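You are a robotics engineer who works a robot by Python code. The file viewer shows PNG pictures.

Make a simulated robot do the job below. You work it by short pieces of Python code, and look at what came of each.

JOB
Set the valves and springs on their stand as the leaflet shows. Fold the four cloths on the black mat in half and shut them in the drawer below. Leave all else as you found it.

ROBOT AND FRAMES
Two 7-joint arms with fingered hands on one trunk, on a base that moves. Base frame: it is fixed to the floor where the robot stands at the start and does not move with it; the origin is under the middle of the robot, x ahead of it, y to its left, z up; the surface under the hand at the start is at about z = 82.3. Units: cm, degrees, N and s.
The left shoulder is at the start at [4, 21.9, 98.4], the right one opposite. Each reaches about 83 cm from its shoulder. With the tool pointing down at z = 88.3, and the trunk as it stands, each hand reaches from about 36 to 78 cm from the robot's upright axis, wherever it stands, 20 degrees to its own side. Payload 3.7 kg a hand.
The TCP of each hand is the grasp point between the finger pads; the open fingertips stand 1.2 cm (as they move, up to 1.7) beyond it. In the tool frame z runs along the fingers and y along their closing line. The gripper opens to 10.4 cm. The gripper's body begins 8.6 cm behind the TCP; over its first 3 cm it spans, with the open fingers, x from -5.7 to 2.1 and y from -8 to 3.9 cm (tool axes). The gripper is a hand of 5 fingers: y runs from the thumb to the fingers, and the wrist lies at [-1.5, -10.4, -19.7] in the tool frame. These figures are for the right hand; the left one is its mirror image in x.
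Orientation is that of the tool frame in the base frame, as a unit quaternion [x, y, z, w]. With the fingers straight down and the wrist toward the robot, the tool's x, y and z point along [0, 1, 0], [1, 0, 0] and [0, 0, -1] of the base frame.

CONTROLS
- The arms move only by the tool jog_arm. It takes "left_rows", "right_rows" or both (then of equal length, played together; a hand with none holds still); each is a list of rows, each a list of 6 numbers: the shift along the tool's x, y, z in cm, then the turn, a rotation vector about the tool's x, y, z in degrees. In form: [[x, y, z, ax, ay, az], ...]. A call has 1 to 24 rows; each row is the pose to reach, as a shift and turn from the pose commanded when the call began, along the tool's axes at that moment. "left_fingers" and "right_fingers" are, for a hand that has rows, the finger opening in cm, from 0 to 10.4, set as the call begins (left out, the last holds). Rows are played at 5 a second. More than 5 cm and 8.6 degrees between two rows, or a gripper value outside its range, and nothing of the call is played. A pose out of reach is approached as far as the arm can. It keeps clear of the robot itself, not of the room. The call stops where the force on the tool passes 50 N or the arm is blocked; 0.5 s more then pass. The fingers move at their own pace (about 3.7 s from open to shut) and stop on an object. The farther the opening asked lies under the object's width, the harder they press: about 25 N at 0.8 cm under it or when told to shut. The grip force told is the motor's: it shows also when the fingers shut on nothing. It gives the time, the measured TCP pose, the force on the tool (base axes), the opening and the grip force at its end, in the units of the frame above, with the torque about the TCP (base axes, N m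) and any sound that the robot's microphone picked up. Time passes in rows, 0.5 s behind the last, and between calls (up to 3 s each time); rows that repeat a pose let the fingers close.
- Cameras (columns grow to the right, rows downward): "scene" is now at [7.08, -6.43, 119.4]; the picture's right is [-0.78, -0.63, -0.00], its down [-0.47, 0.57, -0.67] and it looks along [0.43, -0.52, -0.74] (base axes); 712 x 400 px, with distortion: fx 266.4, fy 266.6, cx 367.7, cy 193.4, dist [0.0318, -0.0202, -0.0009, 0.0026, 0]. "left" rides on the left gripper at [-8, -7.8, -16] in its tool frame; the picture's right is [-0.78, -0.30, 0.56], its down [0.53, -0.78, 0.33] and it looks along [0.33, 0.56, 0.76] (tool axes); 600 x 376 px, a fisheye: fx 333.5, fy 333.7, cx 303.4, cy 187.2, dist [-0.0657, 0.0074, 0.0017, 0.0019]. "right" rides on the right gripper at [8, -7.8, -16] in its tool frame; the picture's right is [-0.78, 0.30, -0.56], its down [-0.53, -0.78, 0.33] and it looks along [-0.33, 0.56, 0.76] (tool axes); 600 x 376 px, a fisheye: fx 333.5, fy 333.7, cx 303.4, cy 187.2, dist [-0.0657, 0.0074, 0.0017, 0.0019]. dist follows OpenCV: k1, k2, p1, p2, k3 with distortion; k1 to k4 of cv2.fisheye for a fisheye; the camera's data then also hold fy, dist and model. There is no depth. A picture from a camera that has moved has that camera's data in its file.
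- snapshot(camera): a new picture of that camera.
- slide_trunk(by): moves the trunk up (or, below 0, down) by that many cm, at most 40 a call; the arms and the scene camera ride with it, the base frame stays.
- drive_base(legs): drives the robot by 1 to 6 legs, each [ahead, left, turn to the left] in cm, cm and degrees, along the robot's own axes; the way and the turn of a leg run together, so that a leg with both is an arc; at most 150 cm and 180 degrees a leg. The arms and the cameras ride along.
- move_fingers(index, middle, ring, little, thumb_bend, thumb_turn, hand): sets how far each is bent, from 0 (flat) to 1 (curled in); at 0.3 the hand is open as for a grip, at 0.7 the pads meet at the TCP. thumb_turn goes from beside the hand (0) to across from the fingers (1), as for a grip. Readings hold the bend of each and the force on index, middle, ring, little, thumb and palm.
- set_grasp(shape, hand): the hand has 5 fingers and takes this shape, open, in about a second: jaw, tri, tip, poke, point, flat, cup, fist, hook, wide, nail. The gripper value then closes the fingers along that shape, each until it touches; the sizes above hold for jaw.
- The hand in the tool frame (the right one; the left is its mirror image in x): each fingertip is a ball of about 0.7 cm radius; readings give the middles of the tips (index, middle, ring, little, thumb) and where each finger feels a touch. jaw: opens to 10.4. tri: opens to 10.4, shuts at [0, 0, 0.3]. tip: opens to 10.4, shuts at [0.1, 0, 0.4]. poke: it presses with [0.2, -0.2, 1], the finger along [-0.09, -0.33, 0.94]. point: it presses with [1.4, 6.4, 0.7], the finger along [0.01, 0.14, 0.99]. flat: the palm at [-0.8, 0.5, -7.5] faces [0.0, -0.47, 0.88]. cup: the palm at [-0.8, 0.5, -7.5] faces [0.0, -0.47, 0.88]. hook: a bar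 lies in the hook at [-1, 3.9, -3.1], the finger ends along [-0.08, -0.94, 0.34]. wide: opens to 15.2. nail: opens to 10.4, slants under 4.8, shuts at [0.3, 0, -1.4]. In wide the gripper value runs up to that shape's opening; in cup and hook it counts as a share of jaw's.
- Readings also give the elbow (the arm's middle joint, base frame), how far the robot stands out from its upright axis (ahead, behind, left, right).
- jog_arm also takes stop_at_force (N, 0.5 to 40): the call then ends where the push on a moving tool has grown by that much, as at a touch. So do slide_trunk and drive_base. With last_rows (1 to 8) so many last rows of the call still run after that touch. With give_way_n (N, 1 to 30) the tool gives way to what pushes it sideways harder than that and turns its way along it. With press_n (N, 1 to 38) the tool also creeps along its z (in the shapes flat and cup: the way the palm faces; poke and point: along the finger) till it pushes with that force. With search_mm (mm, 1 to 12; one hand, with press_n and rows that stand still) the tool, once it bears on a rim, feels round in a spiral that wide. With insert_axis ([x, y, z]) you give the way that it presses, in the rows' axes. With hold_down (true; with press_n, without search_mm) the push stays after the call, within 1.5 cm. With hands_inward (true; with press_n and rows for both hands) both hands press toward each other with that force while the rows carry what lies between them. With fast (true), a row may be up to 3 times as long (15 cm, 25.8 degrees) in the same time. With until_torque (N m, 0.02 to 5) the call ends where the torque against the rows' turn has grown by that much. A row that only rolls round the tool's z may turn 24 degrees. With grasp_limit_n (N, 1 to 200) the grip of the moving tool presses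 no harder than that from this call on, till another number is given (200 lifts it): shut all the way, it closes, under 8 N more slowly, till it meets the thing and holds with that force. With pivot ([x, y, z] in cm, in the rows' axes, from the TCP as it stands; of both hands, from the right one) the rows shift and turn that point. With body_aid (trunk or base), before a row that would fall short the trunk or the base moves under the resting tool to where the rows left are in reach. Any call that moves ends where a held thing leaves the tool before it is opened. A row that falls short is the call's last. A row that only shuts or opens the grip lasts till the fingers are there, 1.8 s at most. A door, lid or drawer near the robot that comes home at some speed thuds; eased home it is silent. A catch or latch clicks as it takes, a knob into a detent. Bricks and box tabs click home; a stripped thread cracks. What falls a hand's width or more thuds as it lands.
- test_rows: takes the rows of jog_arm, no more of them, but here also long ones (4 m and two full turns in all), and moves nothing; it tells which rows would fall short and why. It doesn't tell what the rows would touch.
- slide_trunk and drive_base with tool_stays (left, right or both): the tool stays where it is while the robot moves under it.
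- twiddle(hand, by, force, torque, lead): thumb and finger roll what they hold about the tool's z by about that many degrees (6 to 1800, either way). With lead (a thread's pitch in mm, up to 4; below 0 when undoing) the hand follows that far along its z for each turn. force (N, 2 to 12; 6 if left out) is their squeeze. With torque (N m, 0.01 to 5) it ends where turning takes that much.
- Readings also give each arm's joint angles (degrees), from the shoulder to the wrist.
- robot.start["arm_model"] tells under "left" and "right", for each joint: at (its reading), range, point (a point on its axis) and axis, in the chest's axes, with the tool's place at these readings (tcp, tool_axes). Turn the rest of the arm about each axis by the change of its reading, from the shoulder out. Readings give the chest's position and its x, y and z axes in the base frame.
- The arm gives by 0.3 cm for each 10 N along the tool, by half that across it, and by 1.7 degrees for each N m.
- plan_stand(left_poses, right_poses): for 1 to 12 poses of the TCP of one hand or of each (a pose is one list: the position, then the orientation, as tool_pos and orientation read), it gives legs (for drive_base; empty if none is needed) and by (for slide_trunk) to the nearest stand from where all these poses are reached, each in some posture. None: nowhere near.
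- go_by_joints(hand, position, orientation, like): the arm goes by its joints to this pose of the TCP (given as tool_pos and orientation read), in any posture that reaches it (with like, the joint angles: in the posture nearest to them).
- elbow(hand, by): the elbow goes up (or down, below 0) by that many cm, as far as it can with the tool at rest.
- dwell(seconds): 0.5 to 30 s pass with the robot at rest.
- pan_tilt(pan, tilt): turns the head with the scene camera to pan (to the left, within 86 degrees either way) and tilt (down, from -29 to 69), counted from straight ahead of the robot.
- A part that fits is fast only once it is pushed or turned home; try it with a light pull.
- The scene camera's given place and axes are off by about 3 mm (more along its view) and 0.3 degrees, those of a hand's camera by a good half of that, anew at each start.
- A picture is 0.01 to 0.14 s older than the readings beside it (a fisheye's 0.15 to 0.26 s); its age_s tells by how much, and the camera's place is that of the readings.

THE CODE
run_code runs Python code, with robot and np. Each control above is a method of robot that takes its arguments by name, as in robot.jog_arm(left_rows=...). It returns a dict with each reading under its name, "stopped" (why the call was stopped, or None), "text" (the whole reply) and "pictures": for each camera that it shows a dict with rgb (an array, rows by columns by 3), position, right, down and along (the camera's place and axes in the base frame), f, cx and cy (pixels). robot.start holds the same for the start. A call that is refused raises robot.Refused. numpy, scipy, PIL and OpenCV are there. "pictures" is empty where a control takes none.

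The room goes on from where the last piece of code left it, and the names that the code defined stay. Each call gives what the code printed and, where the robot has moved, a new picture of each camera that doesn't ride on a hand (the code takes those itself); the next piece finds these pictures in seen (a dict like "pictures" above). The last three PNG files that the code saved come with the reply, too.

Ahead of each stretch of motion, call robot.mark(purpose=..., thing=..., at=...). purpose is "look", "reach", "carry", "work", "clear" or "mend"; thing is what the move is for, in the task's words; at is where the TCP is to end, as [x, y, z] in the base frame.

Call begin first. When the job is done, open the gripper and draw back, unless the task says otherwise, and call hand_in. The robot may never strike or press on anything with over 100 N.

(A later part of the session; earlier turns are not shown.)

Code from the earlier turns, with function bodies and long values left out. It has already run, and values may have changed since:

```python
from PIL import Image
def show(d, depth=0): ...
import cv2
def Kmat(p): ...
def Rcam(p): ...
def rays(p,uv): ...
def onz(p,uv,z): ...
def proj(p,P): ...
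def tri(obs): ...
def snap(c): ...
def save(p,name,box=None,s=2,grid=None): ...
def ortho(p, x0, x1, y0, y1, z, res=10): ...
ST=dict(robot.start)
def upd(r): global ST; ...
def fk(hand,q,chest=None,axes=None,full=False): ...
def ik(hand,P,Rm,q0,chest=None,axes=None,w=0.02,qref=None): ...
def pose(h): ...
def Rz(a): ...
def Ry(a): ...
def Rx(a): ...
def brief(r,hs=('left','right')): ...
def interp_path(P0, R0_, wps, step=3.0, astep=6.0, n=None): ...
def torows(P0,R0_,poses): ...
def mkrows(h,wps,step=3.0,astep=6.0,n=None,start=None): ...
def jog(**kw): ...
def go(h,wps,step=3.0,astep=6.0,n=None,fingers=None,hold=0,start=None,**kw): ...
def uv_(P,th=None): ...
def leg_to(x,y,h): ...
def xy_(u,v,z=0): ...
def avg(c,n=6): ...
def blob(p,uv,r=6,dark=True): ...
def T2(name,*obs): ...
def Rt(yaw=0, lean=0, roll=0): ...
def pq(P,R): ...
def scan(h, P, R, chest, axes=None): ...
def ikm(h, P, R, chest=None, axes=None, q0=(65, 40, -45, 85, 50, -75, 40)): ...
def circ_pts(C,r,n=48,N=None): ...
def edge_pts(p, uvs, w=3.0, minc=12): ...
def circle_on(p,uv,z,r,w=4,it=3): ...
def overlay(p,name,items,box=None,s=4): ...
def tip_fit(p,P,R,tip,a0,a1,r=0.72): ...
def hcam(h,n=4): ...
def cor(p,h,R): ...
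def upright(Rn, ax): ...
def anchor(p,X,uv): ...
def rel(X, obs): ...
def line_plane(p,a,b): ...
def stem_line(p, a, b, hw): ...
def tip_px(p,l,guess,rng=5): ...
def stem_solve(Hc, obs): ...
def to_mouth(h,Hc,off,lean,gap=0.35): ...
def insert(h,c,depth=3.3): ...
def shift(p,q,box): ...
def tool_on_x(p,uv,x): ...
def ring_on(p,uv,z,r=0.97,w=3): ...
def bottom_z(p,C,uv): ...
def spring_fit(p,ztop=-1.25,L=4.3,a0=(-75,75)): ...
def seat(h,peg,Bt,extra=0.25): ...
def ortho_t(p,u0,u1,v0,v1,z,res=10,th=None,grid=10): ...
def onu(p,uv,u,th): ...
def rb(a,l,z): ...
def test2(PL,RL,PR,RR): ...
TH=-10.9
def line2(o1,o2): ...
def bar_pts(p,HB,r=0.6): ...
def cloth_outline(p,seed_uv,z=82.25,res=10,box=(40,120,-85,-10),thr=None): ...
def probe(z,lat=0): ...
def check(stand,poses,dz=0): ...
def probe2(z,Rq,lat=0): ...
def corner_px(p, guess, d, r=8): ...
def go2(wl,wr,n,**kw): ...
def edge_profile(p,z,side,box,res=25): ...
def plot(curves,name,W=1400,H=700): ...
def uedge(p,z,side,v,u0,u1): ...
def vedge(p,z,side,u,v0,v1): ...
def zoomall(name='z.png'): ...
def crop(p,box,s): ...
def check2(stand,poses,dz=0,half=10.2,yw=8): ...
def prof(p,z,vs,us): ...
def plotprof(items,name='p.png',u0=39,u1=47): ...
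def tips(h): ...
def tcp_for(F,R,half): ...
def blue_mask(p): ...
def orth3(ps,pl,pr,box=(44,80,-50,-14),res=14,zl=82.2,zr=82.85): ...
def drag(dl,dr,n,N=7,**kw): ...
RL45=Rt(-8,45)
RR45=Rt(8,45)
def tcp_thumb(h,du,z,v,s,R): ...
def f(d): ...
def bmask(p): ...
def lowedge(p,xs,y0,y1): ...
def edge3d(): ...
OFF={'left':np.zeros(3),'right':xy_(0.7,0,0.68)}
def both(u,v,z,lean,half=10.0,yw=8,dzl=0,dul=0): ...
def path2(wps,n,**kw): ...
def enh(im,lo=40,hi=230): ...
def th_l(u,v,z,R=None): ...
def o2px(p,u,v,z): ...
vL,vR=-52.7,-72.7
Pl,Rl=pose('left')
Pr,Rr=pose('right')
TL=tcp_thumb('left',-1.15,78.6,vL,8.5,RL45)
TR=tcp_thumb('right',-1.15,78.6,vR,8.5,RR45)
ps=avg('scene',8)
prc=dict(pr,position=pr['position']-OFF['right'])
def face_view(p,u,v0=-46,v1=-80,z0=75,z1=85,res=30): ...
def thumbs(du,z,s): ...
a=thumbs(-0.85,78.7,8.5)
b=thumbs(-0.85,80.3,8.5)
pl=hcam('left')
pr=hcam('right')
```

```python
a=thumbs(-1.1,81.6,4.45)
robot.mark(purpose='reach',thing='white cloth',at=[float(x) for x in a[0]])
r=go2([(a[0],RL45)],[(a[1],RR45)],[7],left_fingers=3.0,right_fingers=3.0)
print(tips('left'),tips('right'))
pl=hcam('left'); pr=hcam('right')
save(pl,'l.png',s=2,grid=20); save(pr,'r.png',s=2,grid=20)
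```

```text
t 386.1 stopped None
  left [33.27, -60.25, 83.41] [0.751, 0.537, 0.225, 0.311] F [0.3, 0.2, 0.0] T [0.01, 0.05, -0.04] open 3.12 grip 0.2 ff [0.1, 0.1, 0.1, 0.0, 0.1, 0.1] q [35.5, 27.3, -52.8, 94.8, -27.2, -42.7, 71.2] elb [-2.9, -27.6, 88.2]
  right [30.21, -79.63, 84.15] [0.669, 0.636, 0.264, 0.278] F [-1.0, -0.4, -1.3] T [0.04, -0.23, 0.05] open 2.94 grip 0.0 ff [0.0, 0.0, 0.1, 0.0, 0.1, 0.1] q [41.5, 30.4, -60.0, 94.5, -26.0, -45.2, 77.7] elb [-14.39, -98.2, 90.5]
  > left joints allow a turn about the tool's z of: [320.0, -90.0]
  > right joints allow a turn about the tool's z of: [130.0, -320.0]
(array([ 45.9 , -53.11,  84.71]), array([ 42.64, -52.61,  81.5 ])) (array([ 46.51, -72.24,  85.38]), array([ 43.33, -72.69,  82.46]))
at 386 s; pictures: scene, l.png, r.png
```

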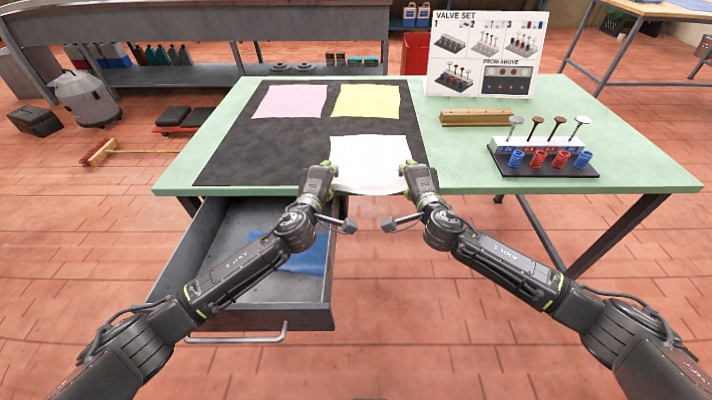

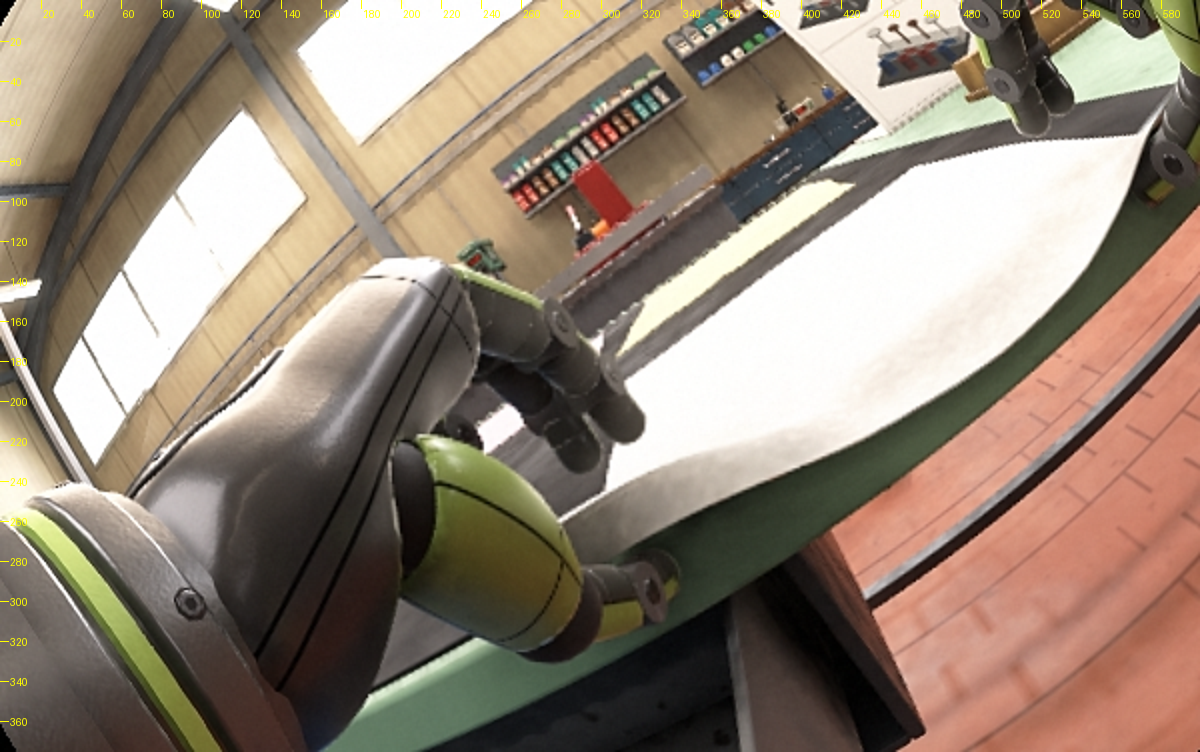

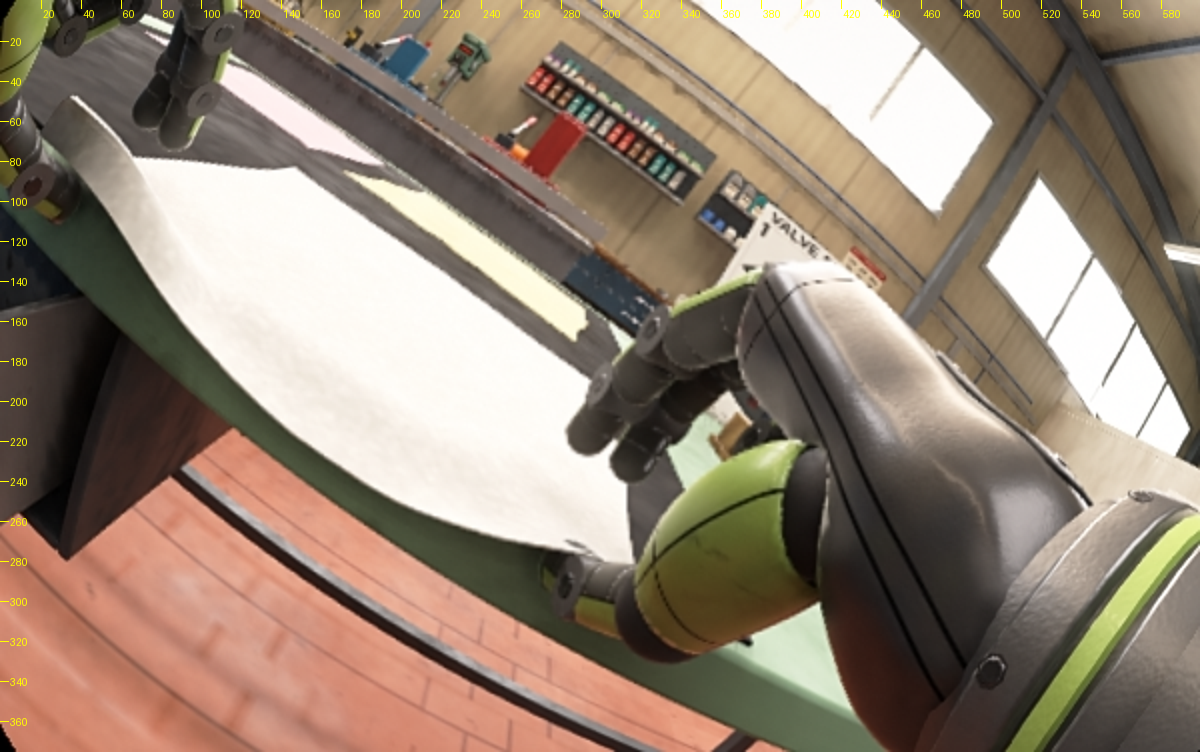

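```python
aL=tcp_thumb('left',-1.05,82.0,vL,1.6,RL45); aR=tcp_thumb('right',-0.85,82.1,vR,1.6,RR45)
robot.mark(purpose='reach',thing='white cloth',at=[float(x) for x in aL])
r=go2([(aL,RL45)],[(aR,RR45)],[10],left_fingers=0,right_fingers=0,grasp_limit_n=7.5)
print(tips('left'),tips('right'))
pl=hcam('left'); pr=hcam('right')
save(pl,'l.png',s=2,grid=20); save(pr,'r.png',s=2,grid=20)
```

```text
t 388.7 stopped None
  left [32.35, -59.86, 82.92] [0.75, 0.537, 0.226, 0.312] F [1.9, -0.2, 3.1] T [0.01, -0.04, 0.0] open 0.0 grip 7.5 ff [0.0, 0.0, 0.0, 0.0, 0.1, 0.0] q [33.5, 27.8, -52.3, 96.2, -28.9, -42.8, 71.9] elb [-3.71, -27.1, 87.7]
  right [29.4, -79.58, 83.54] [0.669, 0.637, 0.264, 0.278] F [-0.9, -0.4, -0.9] T [0.06, -0.25, 0.1] open 0.0 grip 8.2 ff [0.0, 0.0, 0.0, 0.0, 0.0, 0.0] q [39.9, 30.9, -59.8, 95.6, -27.4, -45.4, 78.4] elb [-15.1, -98.31, 90.08]
  > left joints allow a turn about the tool's z of: [320.0, -90.0]
  > right joints allow a turn about the tool's z of: [130.0, -320.0]
(array([ 43.69, -52.78,  82.83]), array([ 42.77, -52.74,  82.08])) (array([ 44.35, -72.55,  83.36]), array([ 43.38, -72.69,  82.6 ]))
at 389 s; pictures: scene, l.png, r.png
```

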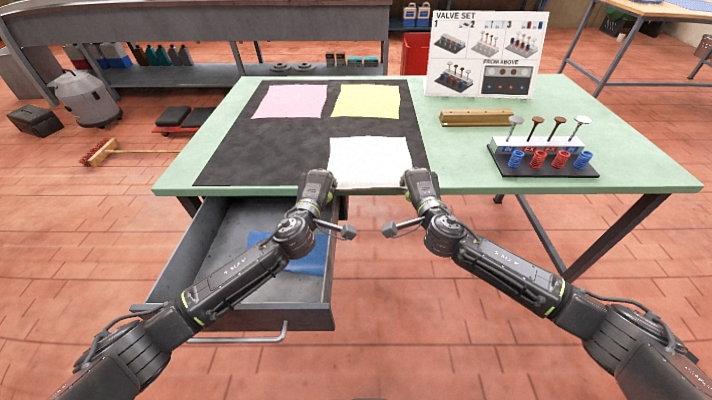

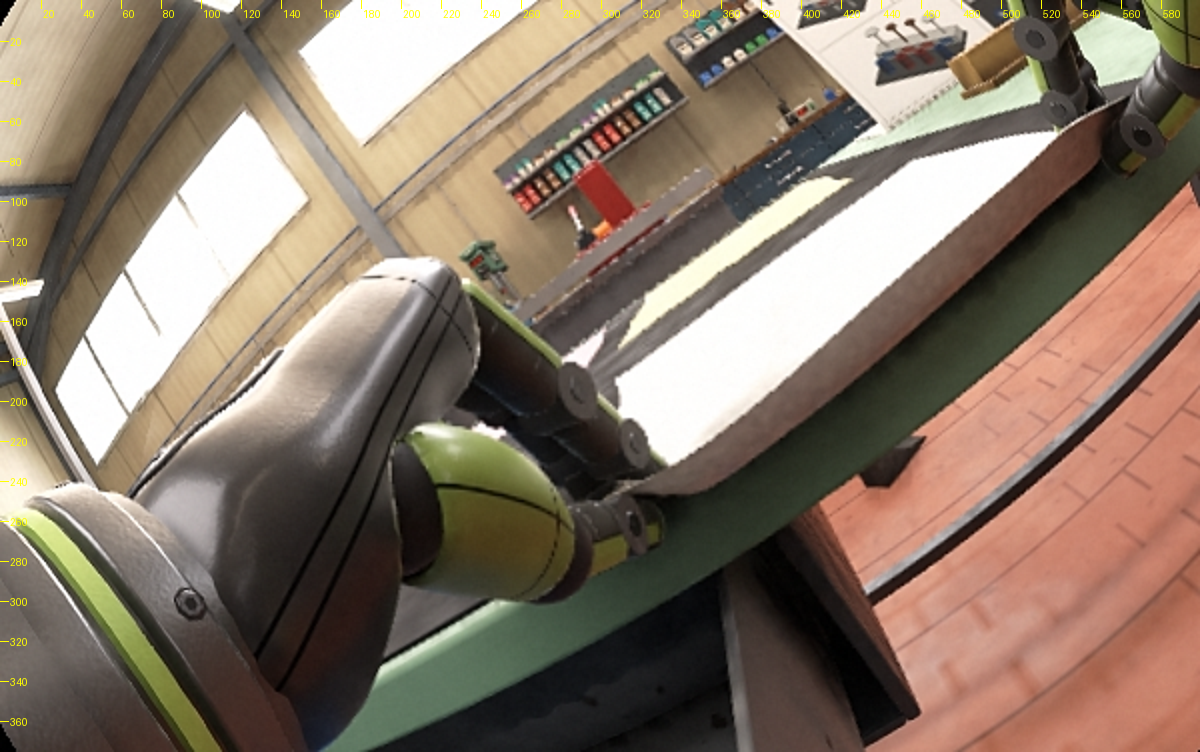

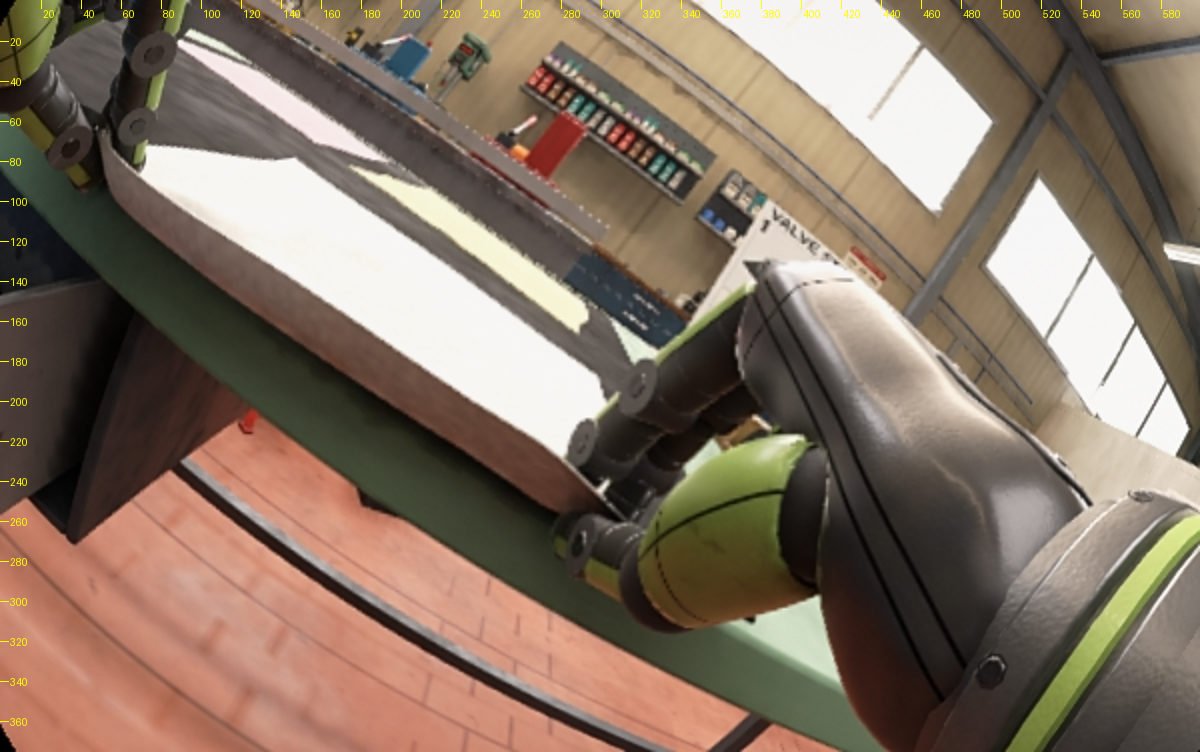

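```python
vc=-62.55; o=dict(half=9.8)
robot.mark(purpose='carry',thing='white cloth',at=[float(x) for x in xy_(36.5,vc+9.8,108)])
r=jog(**path2([(43,vc,88.5,42,o),(42,vc,98,28,o),(39.5,vc,105.5,18,o),(36.5,vc,108,10,o)],[4,5,4,3]))
ps=avg('scene'); pl=hcam('left'); pr=hcam('right')
save(pl,'l.png',s=1.5); save(pr,'r.png',s=1.5); save(ps,'s.png',box=(230,40,500,260),s=4,grid=10)
```

```text
t 392.4 stopped None
  left [25.93, -58.66, 107.84] [0.81, 0.58, 0.048, 0.069] F [0.1, -0.1, -0.1] T [-0.02, 0.03, -0.01] open 0.0 grip 7.4 ff [0.0, 0.1, 0.0, 0.0, 0.0, 0.0] q [79.0, 24.4, -45.6, 101.0, 44.8, -101.2, 43.6] elb [8.1, -31.01, 106.72]
  right [22.91, -78.18, 108.75] [0.721, 0.688, 0.058, 0.065] F [-0.3, 0.2, -0.6] T [0.04, -0.09, 0.01] open 0.0 grip 7.6 ff [0.0, 0.1, 0.1, 0.0, 0.0, 0.1] q [84.9, 27.4, -52.8, 99.1, 49.9, -96.7, 46.8] elb [-4.9, -98.59, 109.69]
  > left joints allow a turn about the tool's z of: [130.0, -130.0]
  > right joints allow a turn about the tool's z of: [130.0, -120.0]
at 393 s; pictures: scene, l.png, r.png, s.png
```

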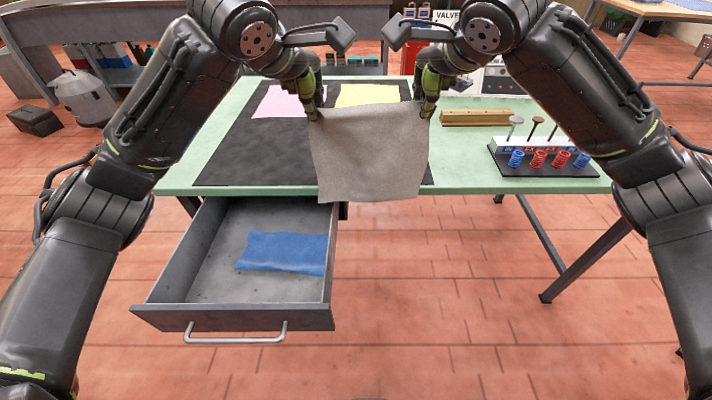

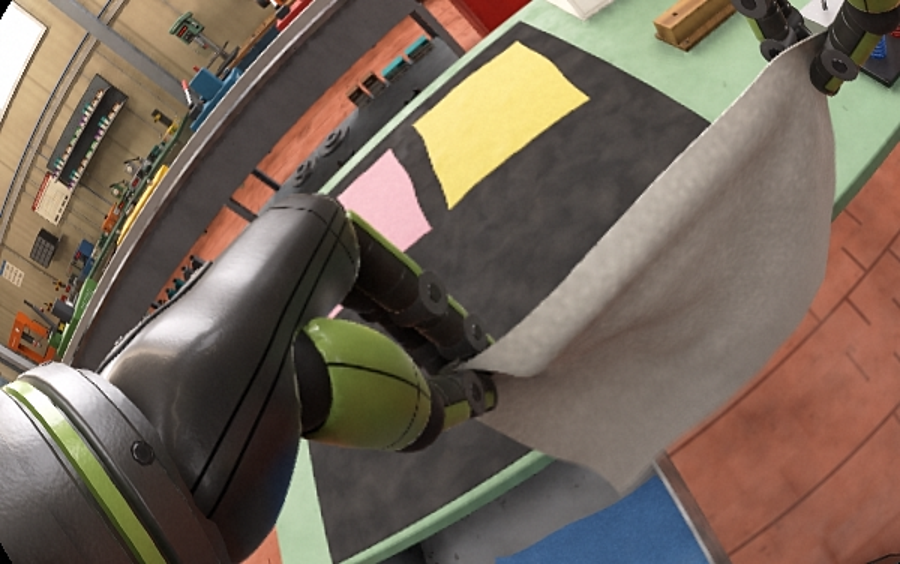

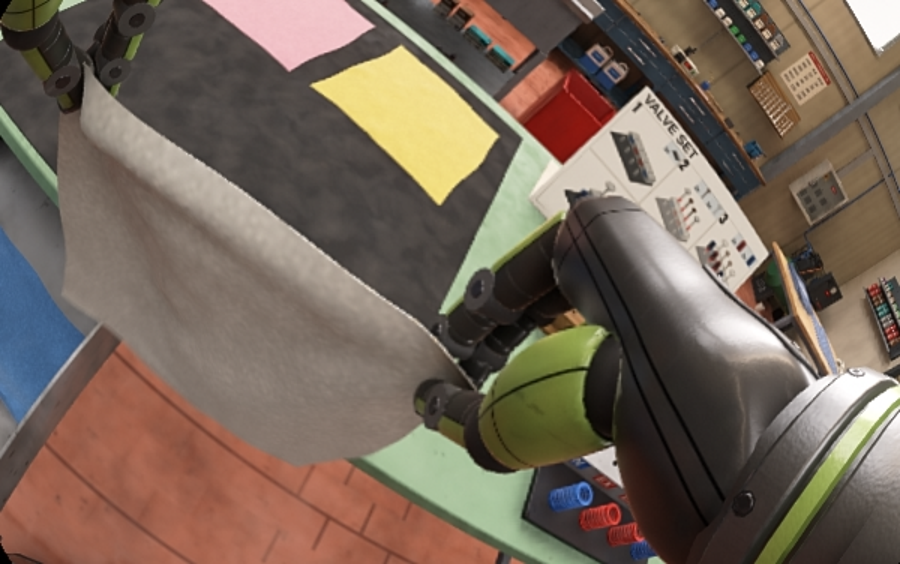

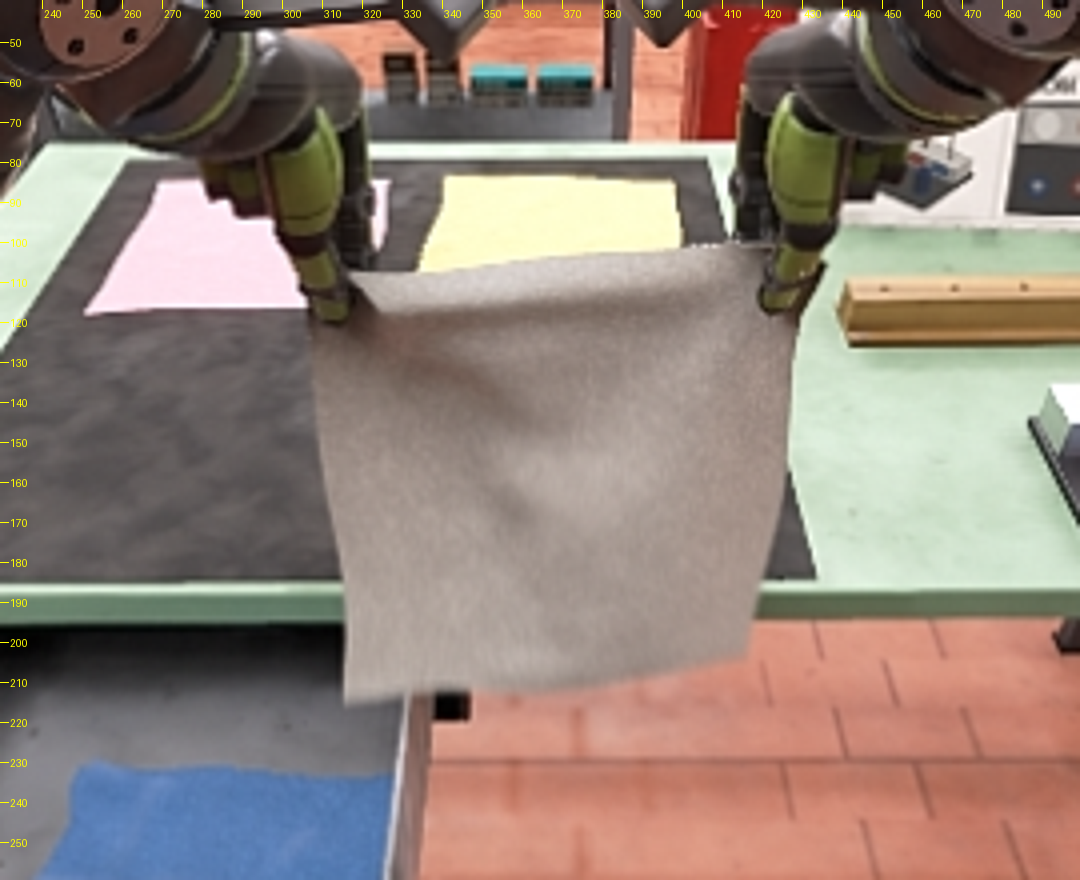

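```python
tgt=xy_(-19.2,-35.8)
leg=leg_to(tgt[0],tgt[1],TH); print(leg)
robot.mark(purpose='carry',thing='white cloth',at=[float(x) for x in xy_(36.5,-25.7,108)])
r=upd(robot.drive_base(legs=[leg])); brief(r)
print(uv_(np.r_[ST['robot x, y, heading'][:2],0]),ST['robot x, y, heading'])
ps=avg('scene'); pl=hcam('left'); pr=hcam('right')
save(pl,'l.png',s=2,grid=20); save(pr,'r.png',s=2,grid=20); save(ps,'s.png',box=(260,60,480,320),s=4,grid=10)
for h in('left','right'): print(uv_(pose(h)[0]-OFF[h]))
```

```text
[0.02, 27.08, -0.3]
t 395.2 stopped None
  left [31.13, -31.94, 107.84] [0.812, 0.578, 0.048, 0.069] F [0.1, -0.2, 0.1] T [-0.02, 0.06, 0.01] open 0.0 grip 7.7 ff [0.0, 0.0, 0.0, 0.0, 0.0, 0.1] q [78.9, 24.4, -45.6, 101.1, 44.8, -101.2, 43.7] elb [13.4, -4.19, 106.69]
  right [28.05, -51.41, 108.66] [0.723, 0.686, 0.059, 0.064] F [-0.2, 0.1, -0.6] T [0.04, -0.07, 0.03] open 0.0 grip 7.6 ff [0.0, 0.1, 0.0, 0.1, 0.0, 0.0] q [84.8, 27.5, -52.7, 99.1, 49.9, -96.6, 46.8] elb [0.01, -71.8, 109.59]
[-19.52 -35.27   0.  ] [-25.84, -30.94, -10.9]
[ 36.61 -25.48 107.84]
[ 36.57 -45.18 107.98]
at 395 s; pictures: scene, l.png, r.png, s.png
```

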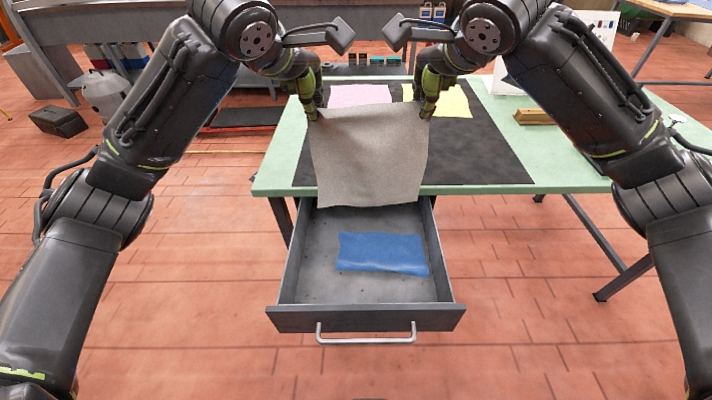

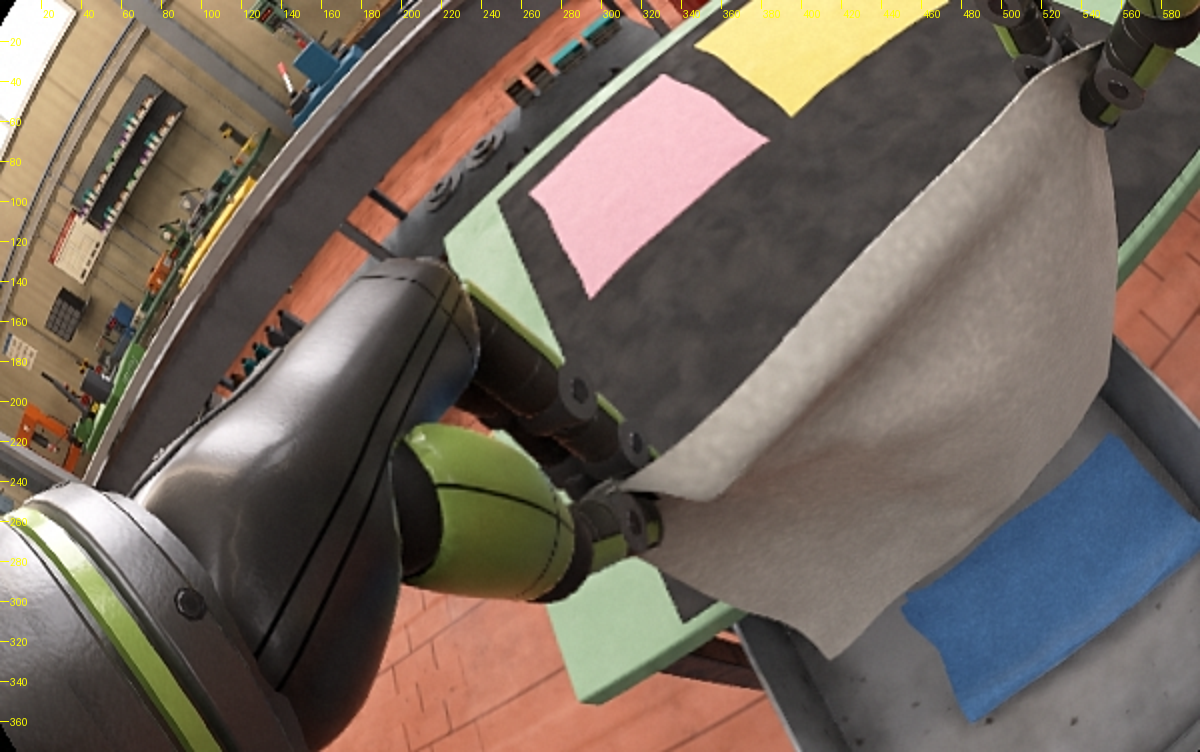

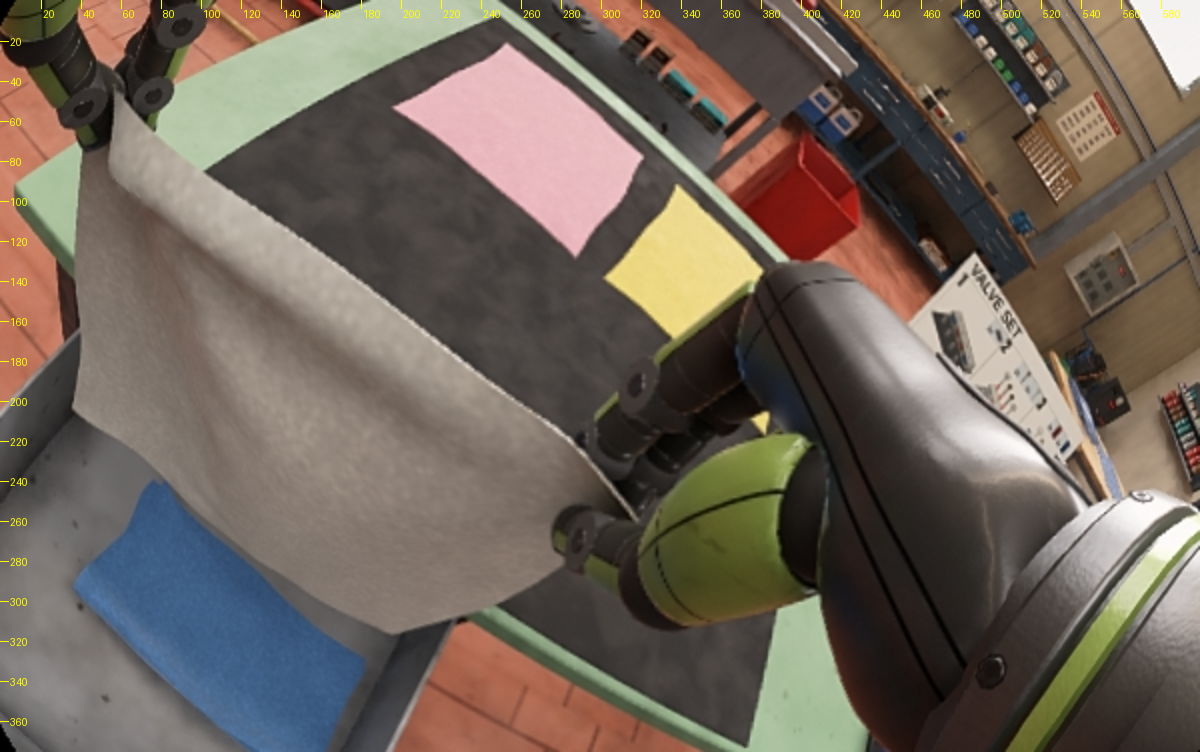

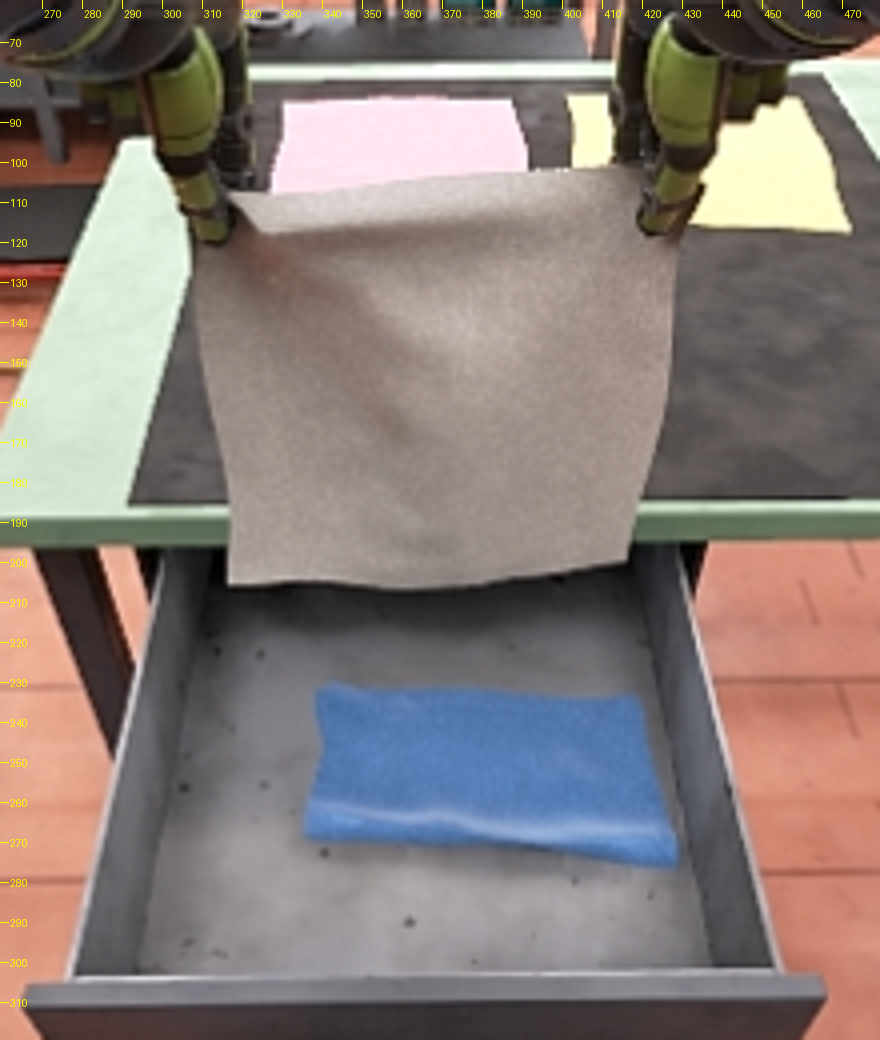

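```python
prc=dict(pr,position=pr['position']-OFF['right'])
for nm,a,b,c in(('LL',(415,329),(36,203.5),(316.5,205.5)),('LR',(553,187),(196,316),(416,199.5))):
    X,e=tri([(pl,a),(prc,b),(ps,c)]); print(nm,np.round(uv_(X),1),e)
    X,e=tri([(pl,a),(prc,b)]); print(nm,np.round(uv_(X),1),e)
X,e=tri([(pl,(356,250)),(prc,(55,88)),(ps,(323,118))]); print('top kink',np.round(uv_(X),1),e)
print([(v,round(float(uedge(ps,81.85,'far',v,43.6,46.5)),2)) for v in(-19,-55,-62,-64)])
Image.fromarray(ortho_t(ps,12,46,-58,-12,66.3,res=20,grid=5)).save('o.png')
```

```text
LL [ 35.3 -23.   83.9] [array([-0.2,  2.2]), array([ 0.8, -1.8]), array([0.9, 0.1])]
LL [ 35.1 -23.4  84.8] [array([1.1, 1.4]), array([ 0.9, -1.5])]
LR [ 38.  -47.6  83.2] [array([1. , 1.7]), array([ 1.6, -1. ]), array([-0.3, -0. ])]
LR [ 37.7 -47.2  84.2] [array([1.3, 1.3]), array([ 0.8, -1.6])]
top kink [ 34.6 -27.8 107.8] [array([-3.4,  4.8]), array([ 0.9, -4.6]), array([2.4, 1.1])]
[(-19, 44.44), (-55, 44.81), (-62, 44.85), (-64, 44.89)]
at 395 s; pictures: o.png
```

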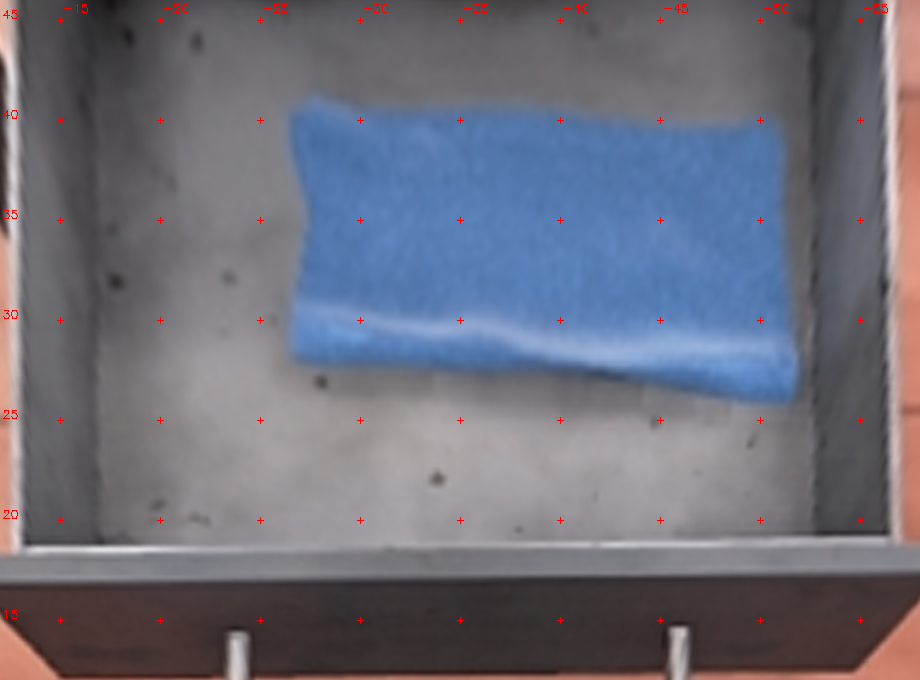

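```python
vc=-35.2; o=dict(half=9.8)
robot.mark(purpose='work',thing='white cloth',at=[float(x) for x in xy_(20,vc+9.8,75.5)])
kw=path2([(38.3,vc,98,7,o),(38.6,vc,93,5,o),(38.2,vc,90.6,4,o),(34.5,vc,88.8,2,o),(29,vc,86.0,0,o),(24,vc,81.3,0,o),(20.5,vc,76,0,dict(half=9.8,yw=9))],[4,3,2,3,4,4,4])
t=robot.test_rows(**kw); print(t['text'][:300])
r=jog(**kw)
ps=avg('scene'); pl=hcam('left'); pr=hcam('right')
save(pl,'l.png',s=2,grid=20); save(pr,'r.png',s=2,grid=20)
Image.fromarray(np.hstack([ortho_t(p,18,46,-56,-14,z,res=14,grid=5) for p,z in((ps,66.5),(pl,66.5))])).save('o.png')
```

```text
every row is in reach
left fingertips at the last pose, as now bent (base frame): [[15.3, -29.8, 75.6], [15.9, -28.1, 75.5], [15.7, -26.3, 82.5], [16.1, -25.2, 83.1], [14.5, -28.7, 75.6]]
right fingertips at the last pose, as now bent (base frame): [[12.5, -47.4, 76.3], [12.3, -49.2, 76.3], [11.8, -
t 400.7 stopped None
  left [15.28, -28.86, 75.99] [0.819, 0.574, 0.001, -0.001] F [0.1, 0.0, 0.3] T [0.0, 0.06, 0.0] open 0.0 grip 6.9 ff [0.0, 0.0, 0.0, 0.0, 0.0, 0.0] q [35.6, 38.3, -63.7, 126.6, 16.9, -85.9, 61.8] elb [1.6, 4.59, 90.5]
  right [12.25, -48.17, 76.63] [0.721, 0.693, 0.0, -0.001] F [-0.1, 0.1, -0.3] T [0.02, -0.05, 0.01] open 0.0 grip 7.2 ff [0.1, 0.0, 0.0, 0.0, 0.0, 0.0] q [43.9, 39.8, -71.0, 125.9, 20.6, -84.4, 67.5] elb [-11.48, -75.31, 93.1]
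  > left joints allow a turn about the tool's z of: [240.0, -40.0]
  > right joints allow a turn about the tool's z of: [40.0, -240.0]
at 401 s; pictures: scene, l.png, r.png, o.png
```

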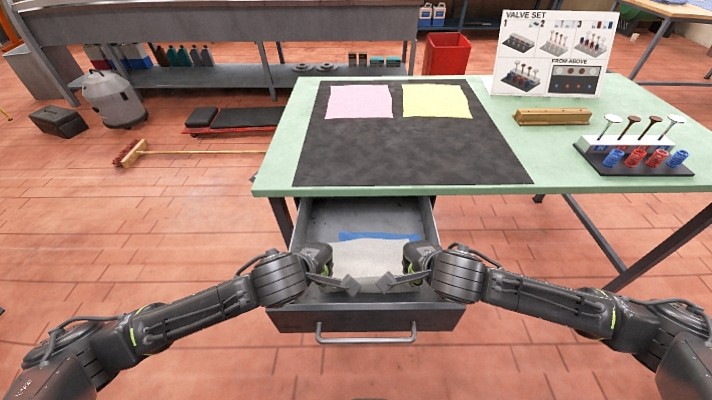

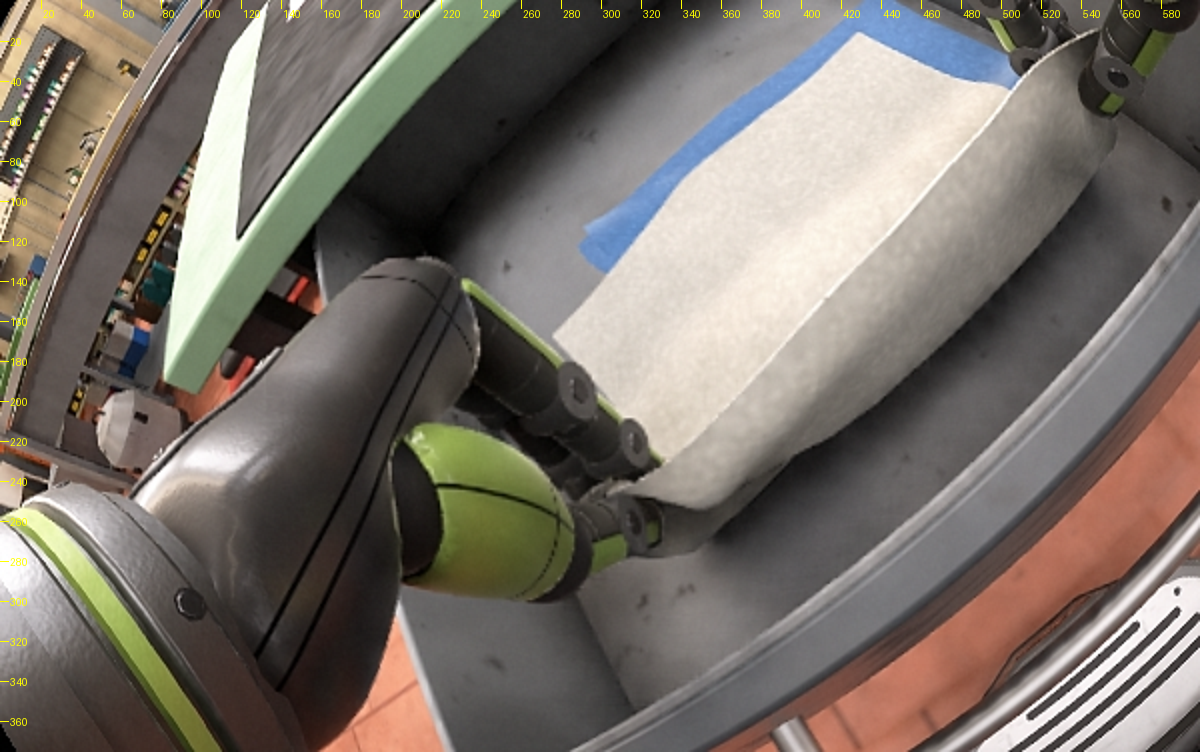

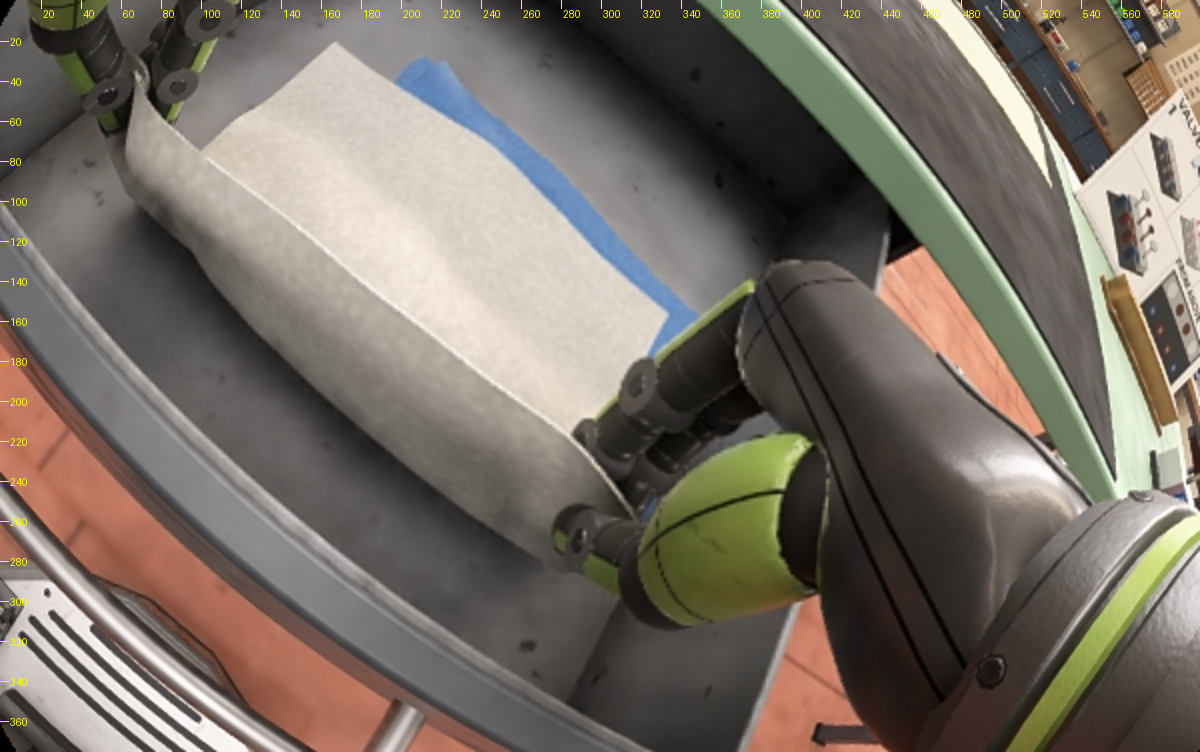

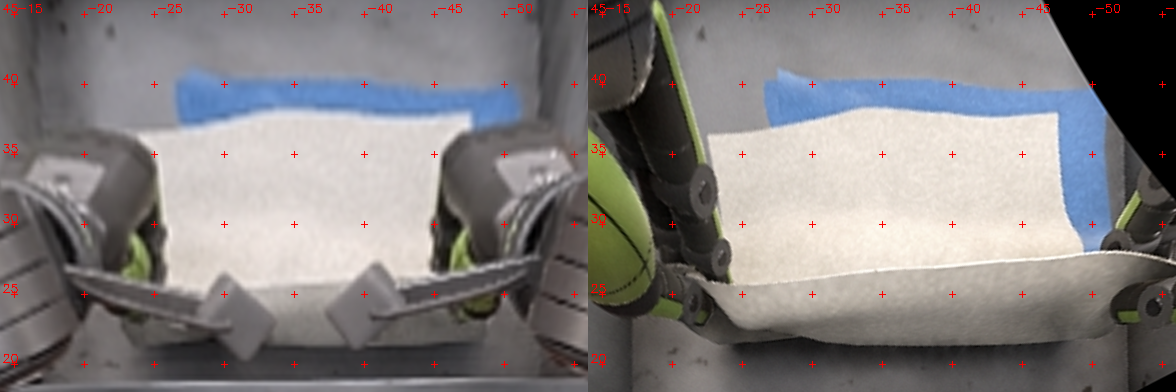

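```python
prc=dict(pr,position=pr['position']-OFF['right'])
save(pl,'l.png',box=(470,0,600,90),s=8,grid=10); save(pr,'r.png',box=(0,0,130,110),s=8,grid=10)
def inplane(p,px,h,y=0):
    P,R=pose(h); P=P-OFF[h]; d=rays(p,px)[0]; o=np.array(p['position']); n=R[:,1]
    t=((P+n*y-o)@n)/(d@n); return np.round(R.T@(o+t*d-P),2)
for nm,a,b in(('LL',(276.5,167),(167,20.5)),('LR',(429,15.5),(333.5,156))):
    X,e=tri([(pl,a),(prc,b)]); print(nm,np.round(uv_(X),1),e)
for h,p in(('right',pl),('left',prc)):
    P,R=pose(h); P=P-OFF[h]
    for x in(-2.4,0,2.4): print(h,x,[np.round(proj(p,P+R@np.array([x,0,z]))[0]).tolist() for z in(0,-1,-2,-3,-4)])
```

```text
LL [ 36.9 -22.4  66. ] [array([-0.2, -0.2]), array([-0.2,  0.2])]
LR [ 37.5 -47.3  66.9] [array([0. , 0.1]), array([ 0., -0.])]
right -2.4 [[550.0, 20.0], [550.0, 9.0], [549.0, -2.0], [548.0, -15.0], [546.0, -27.0]]
right 0 [[538.0, 40.0], [537.0, 29.0], [536.0, 18.0], [535.0, 5.0], [533.0, -8.0]]
right 2.4 [[523.0, 64.0], [522.0, 53.0], [521.0, 41.0], [519.0, 28.0], [517.0, 15.0]]
left -2.4 [[82.0, 66.0], [83.0, 55.0], [84.0, 43.0], [86.0, 30.0], [87.0, 17.0]]
left 0 [[67.0, 42.0], [68.0, 31.0], [69.0, 19.0], [70.0, 7.0], [72.0, -6.0]]
left 2.4 [[55.0, 22.0], [56.0, 11.0], [56.0, -1.0], [57.0, -13.0], [59.0, -26.0]]
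at 401 s; pictures: l.png, r.png
```

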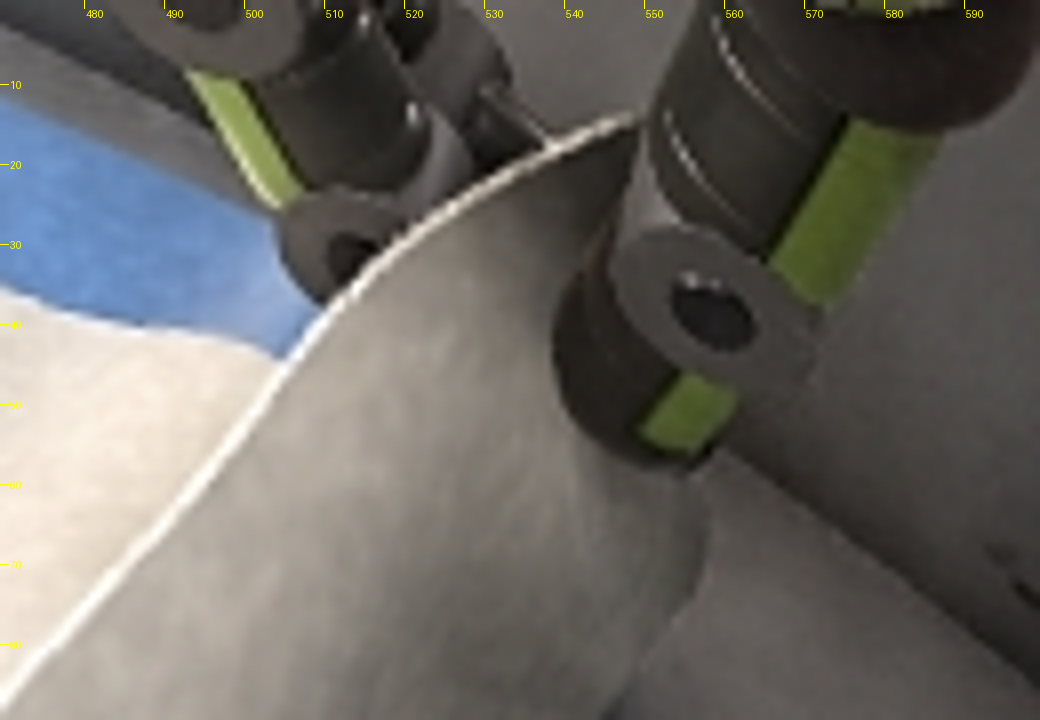

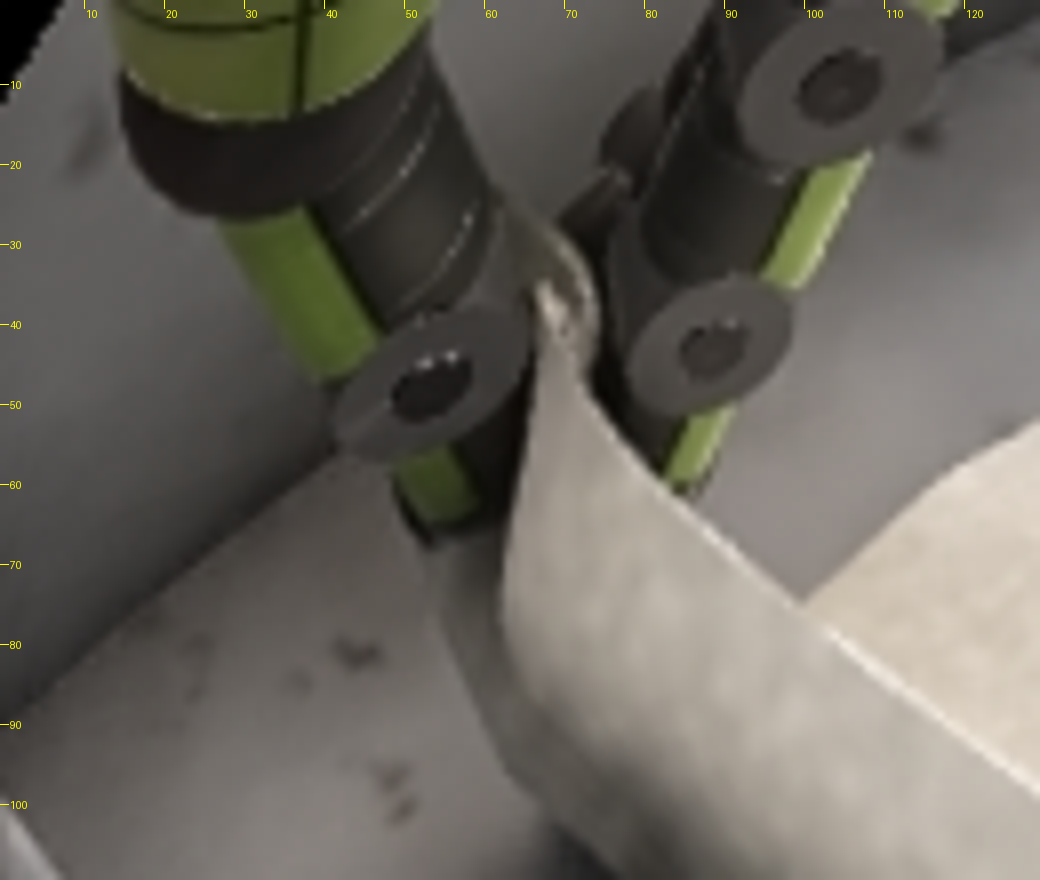

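```python
vc=-35.0
def O(yw,du=0,half=9.8,dz=0): return dict(half=half,yw=yw,du=du,dz=dz)
robot.mark(purpose='work',thing='white cloth',at=[float(x) for x in xy_(33.2,vc+9.8,69)])
kw=path2([(22,vc,74.2,-3,O(10)),(25.5,vc,72.2,-8,O(12,0.4)),(29,vc,70.8,-12,O(13,0.8)),(31.8,vc,69.8,-15,O(14,1.1,dz=0.2)),(33.8,vc,69.1,-15,O(14,1.2,dz=0.4))],[2,4,4,3,3])
t=robot.test_rows(**kw); print(t['text'][:100])
r=jog(**kw)
ps=avg('scene'); pl=hcam('left'); pr=hcam('right')
save(pl,'l.png',s=2,grid=20); save(pr,'r.png',s=2,grid=20)
prc=dict(pr,position=pr['position']-OFF['right'])
Image.fromarray(np.hstack([ortho_t(p,18,46,-56,-14,z,res=14,grid=5) for p,z in((prc,66.8),(pl,66.8))])).save('o.png')
```

```text
every row is in reach
left fingertips at the last pose, as now bent (base frame): [[27.7, -31.9, 68.
t 404.7 stopped None
  left [27.84, -31.06, 68.96] [0.837, 0.532, -0.074, -0.108] F [0.2, 0.0, 0.1] T [-0.04, 0.05, 0.01] open 0.0 grip 7.9 ff [0.1, 0.0, 0.0, 0.0, 0.0, 0.0] q [48.4, 24.4, -62.7, 81.0, 40.0, -71.6, 35.2] elb [7.11, -3.29, 91.99]
  right [26.03, -50.59, 70.04] [0.679, 0.722, -0.096, -0.089] F [0.1, 0.5, -0.1] T [-0.02, 0.01, -0.01] open 0.0 grip 6.9 ff [0.1, 0.0, 0.0, 0.1, 0.1, 0.1] q [55.4, 23.2, -69.8, 76.4, 45.2, -68.9, 36.5] elb [-3.31, -68.6, 94.51]
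  > left joints allow a turn about the tool's z of: [80.0, -100.0]
  > right joints allow a turn about the tool's z of: [90.0, -70.0]
at 405 s; pictures: scene, l.png, r.png, o.png
```

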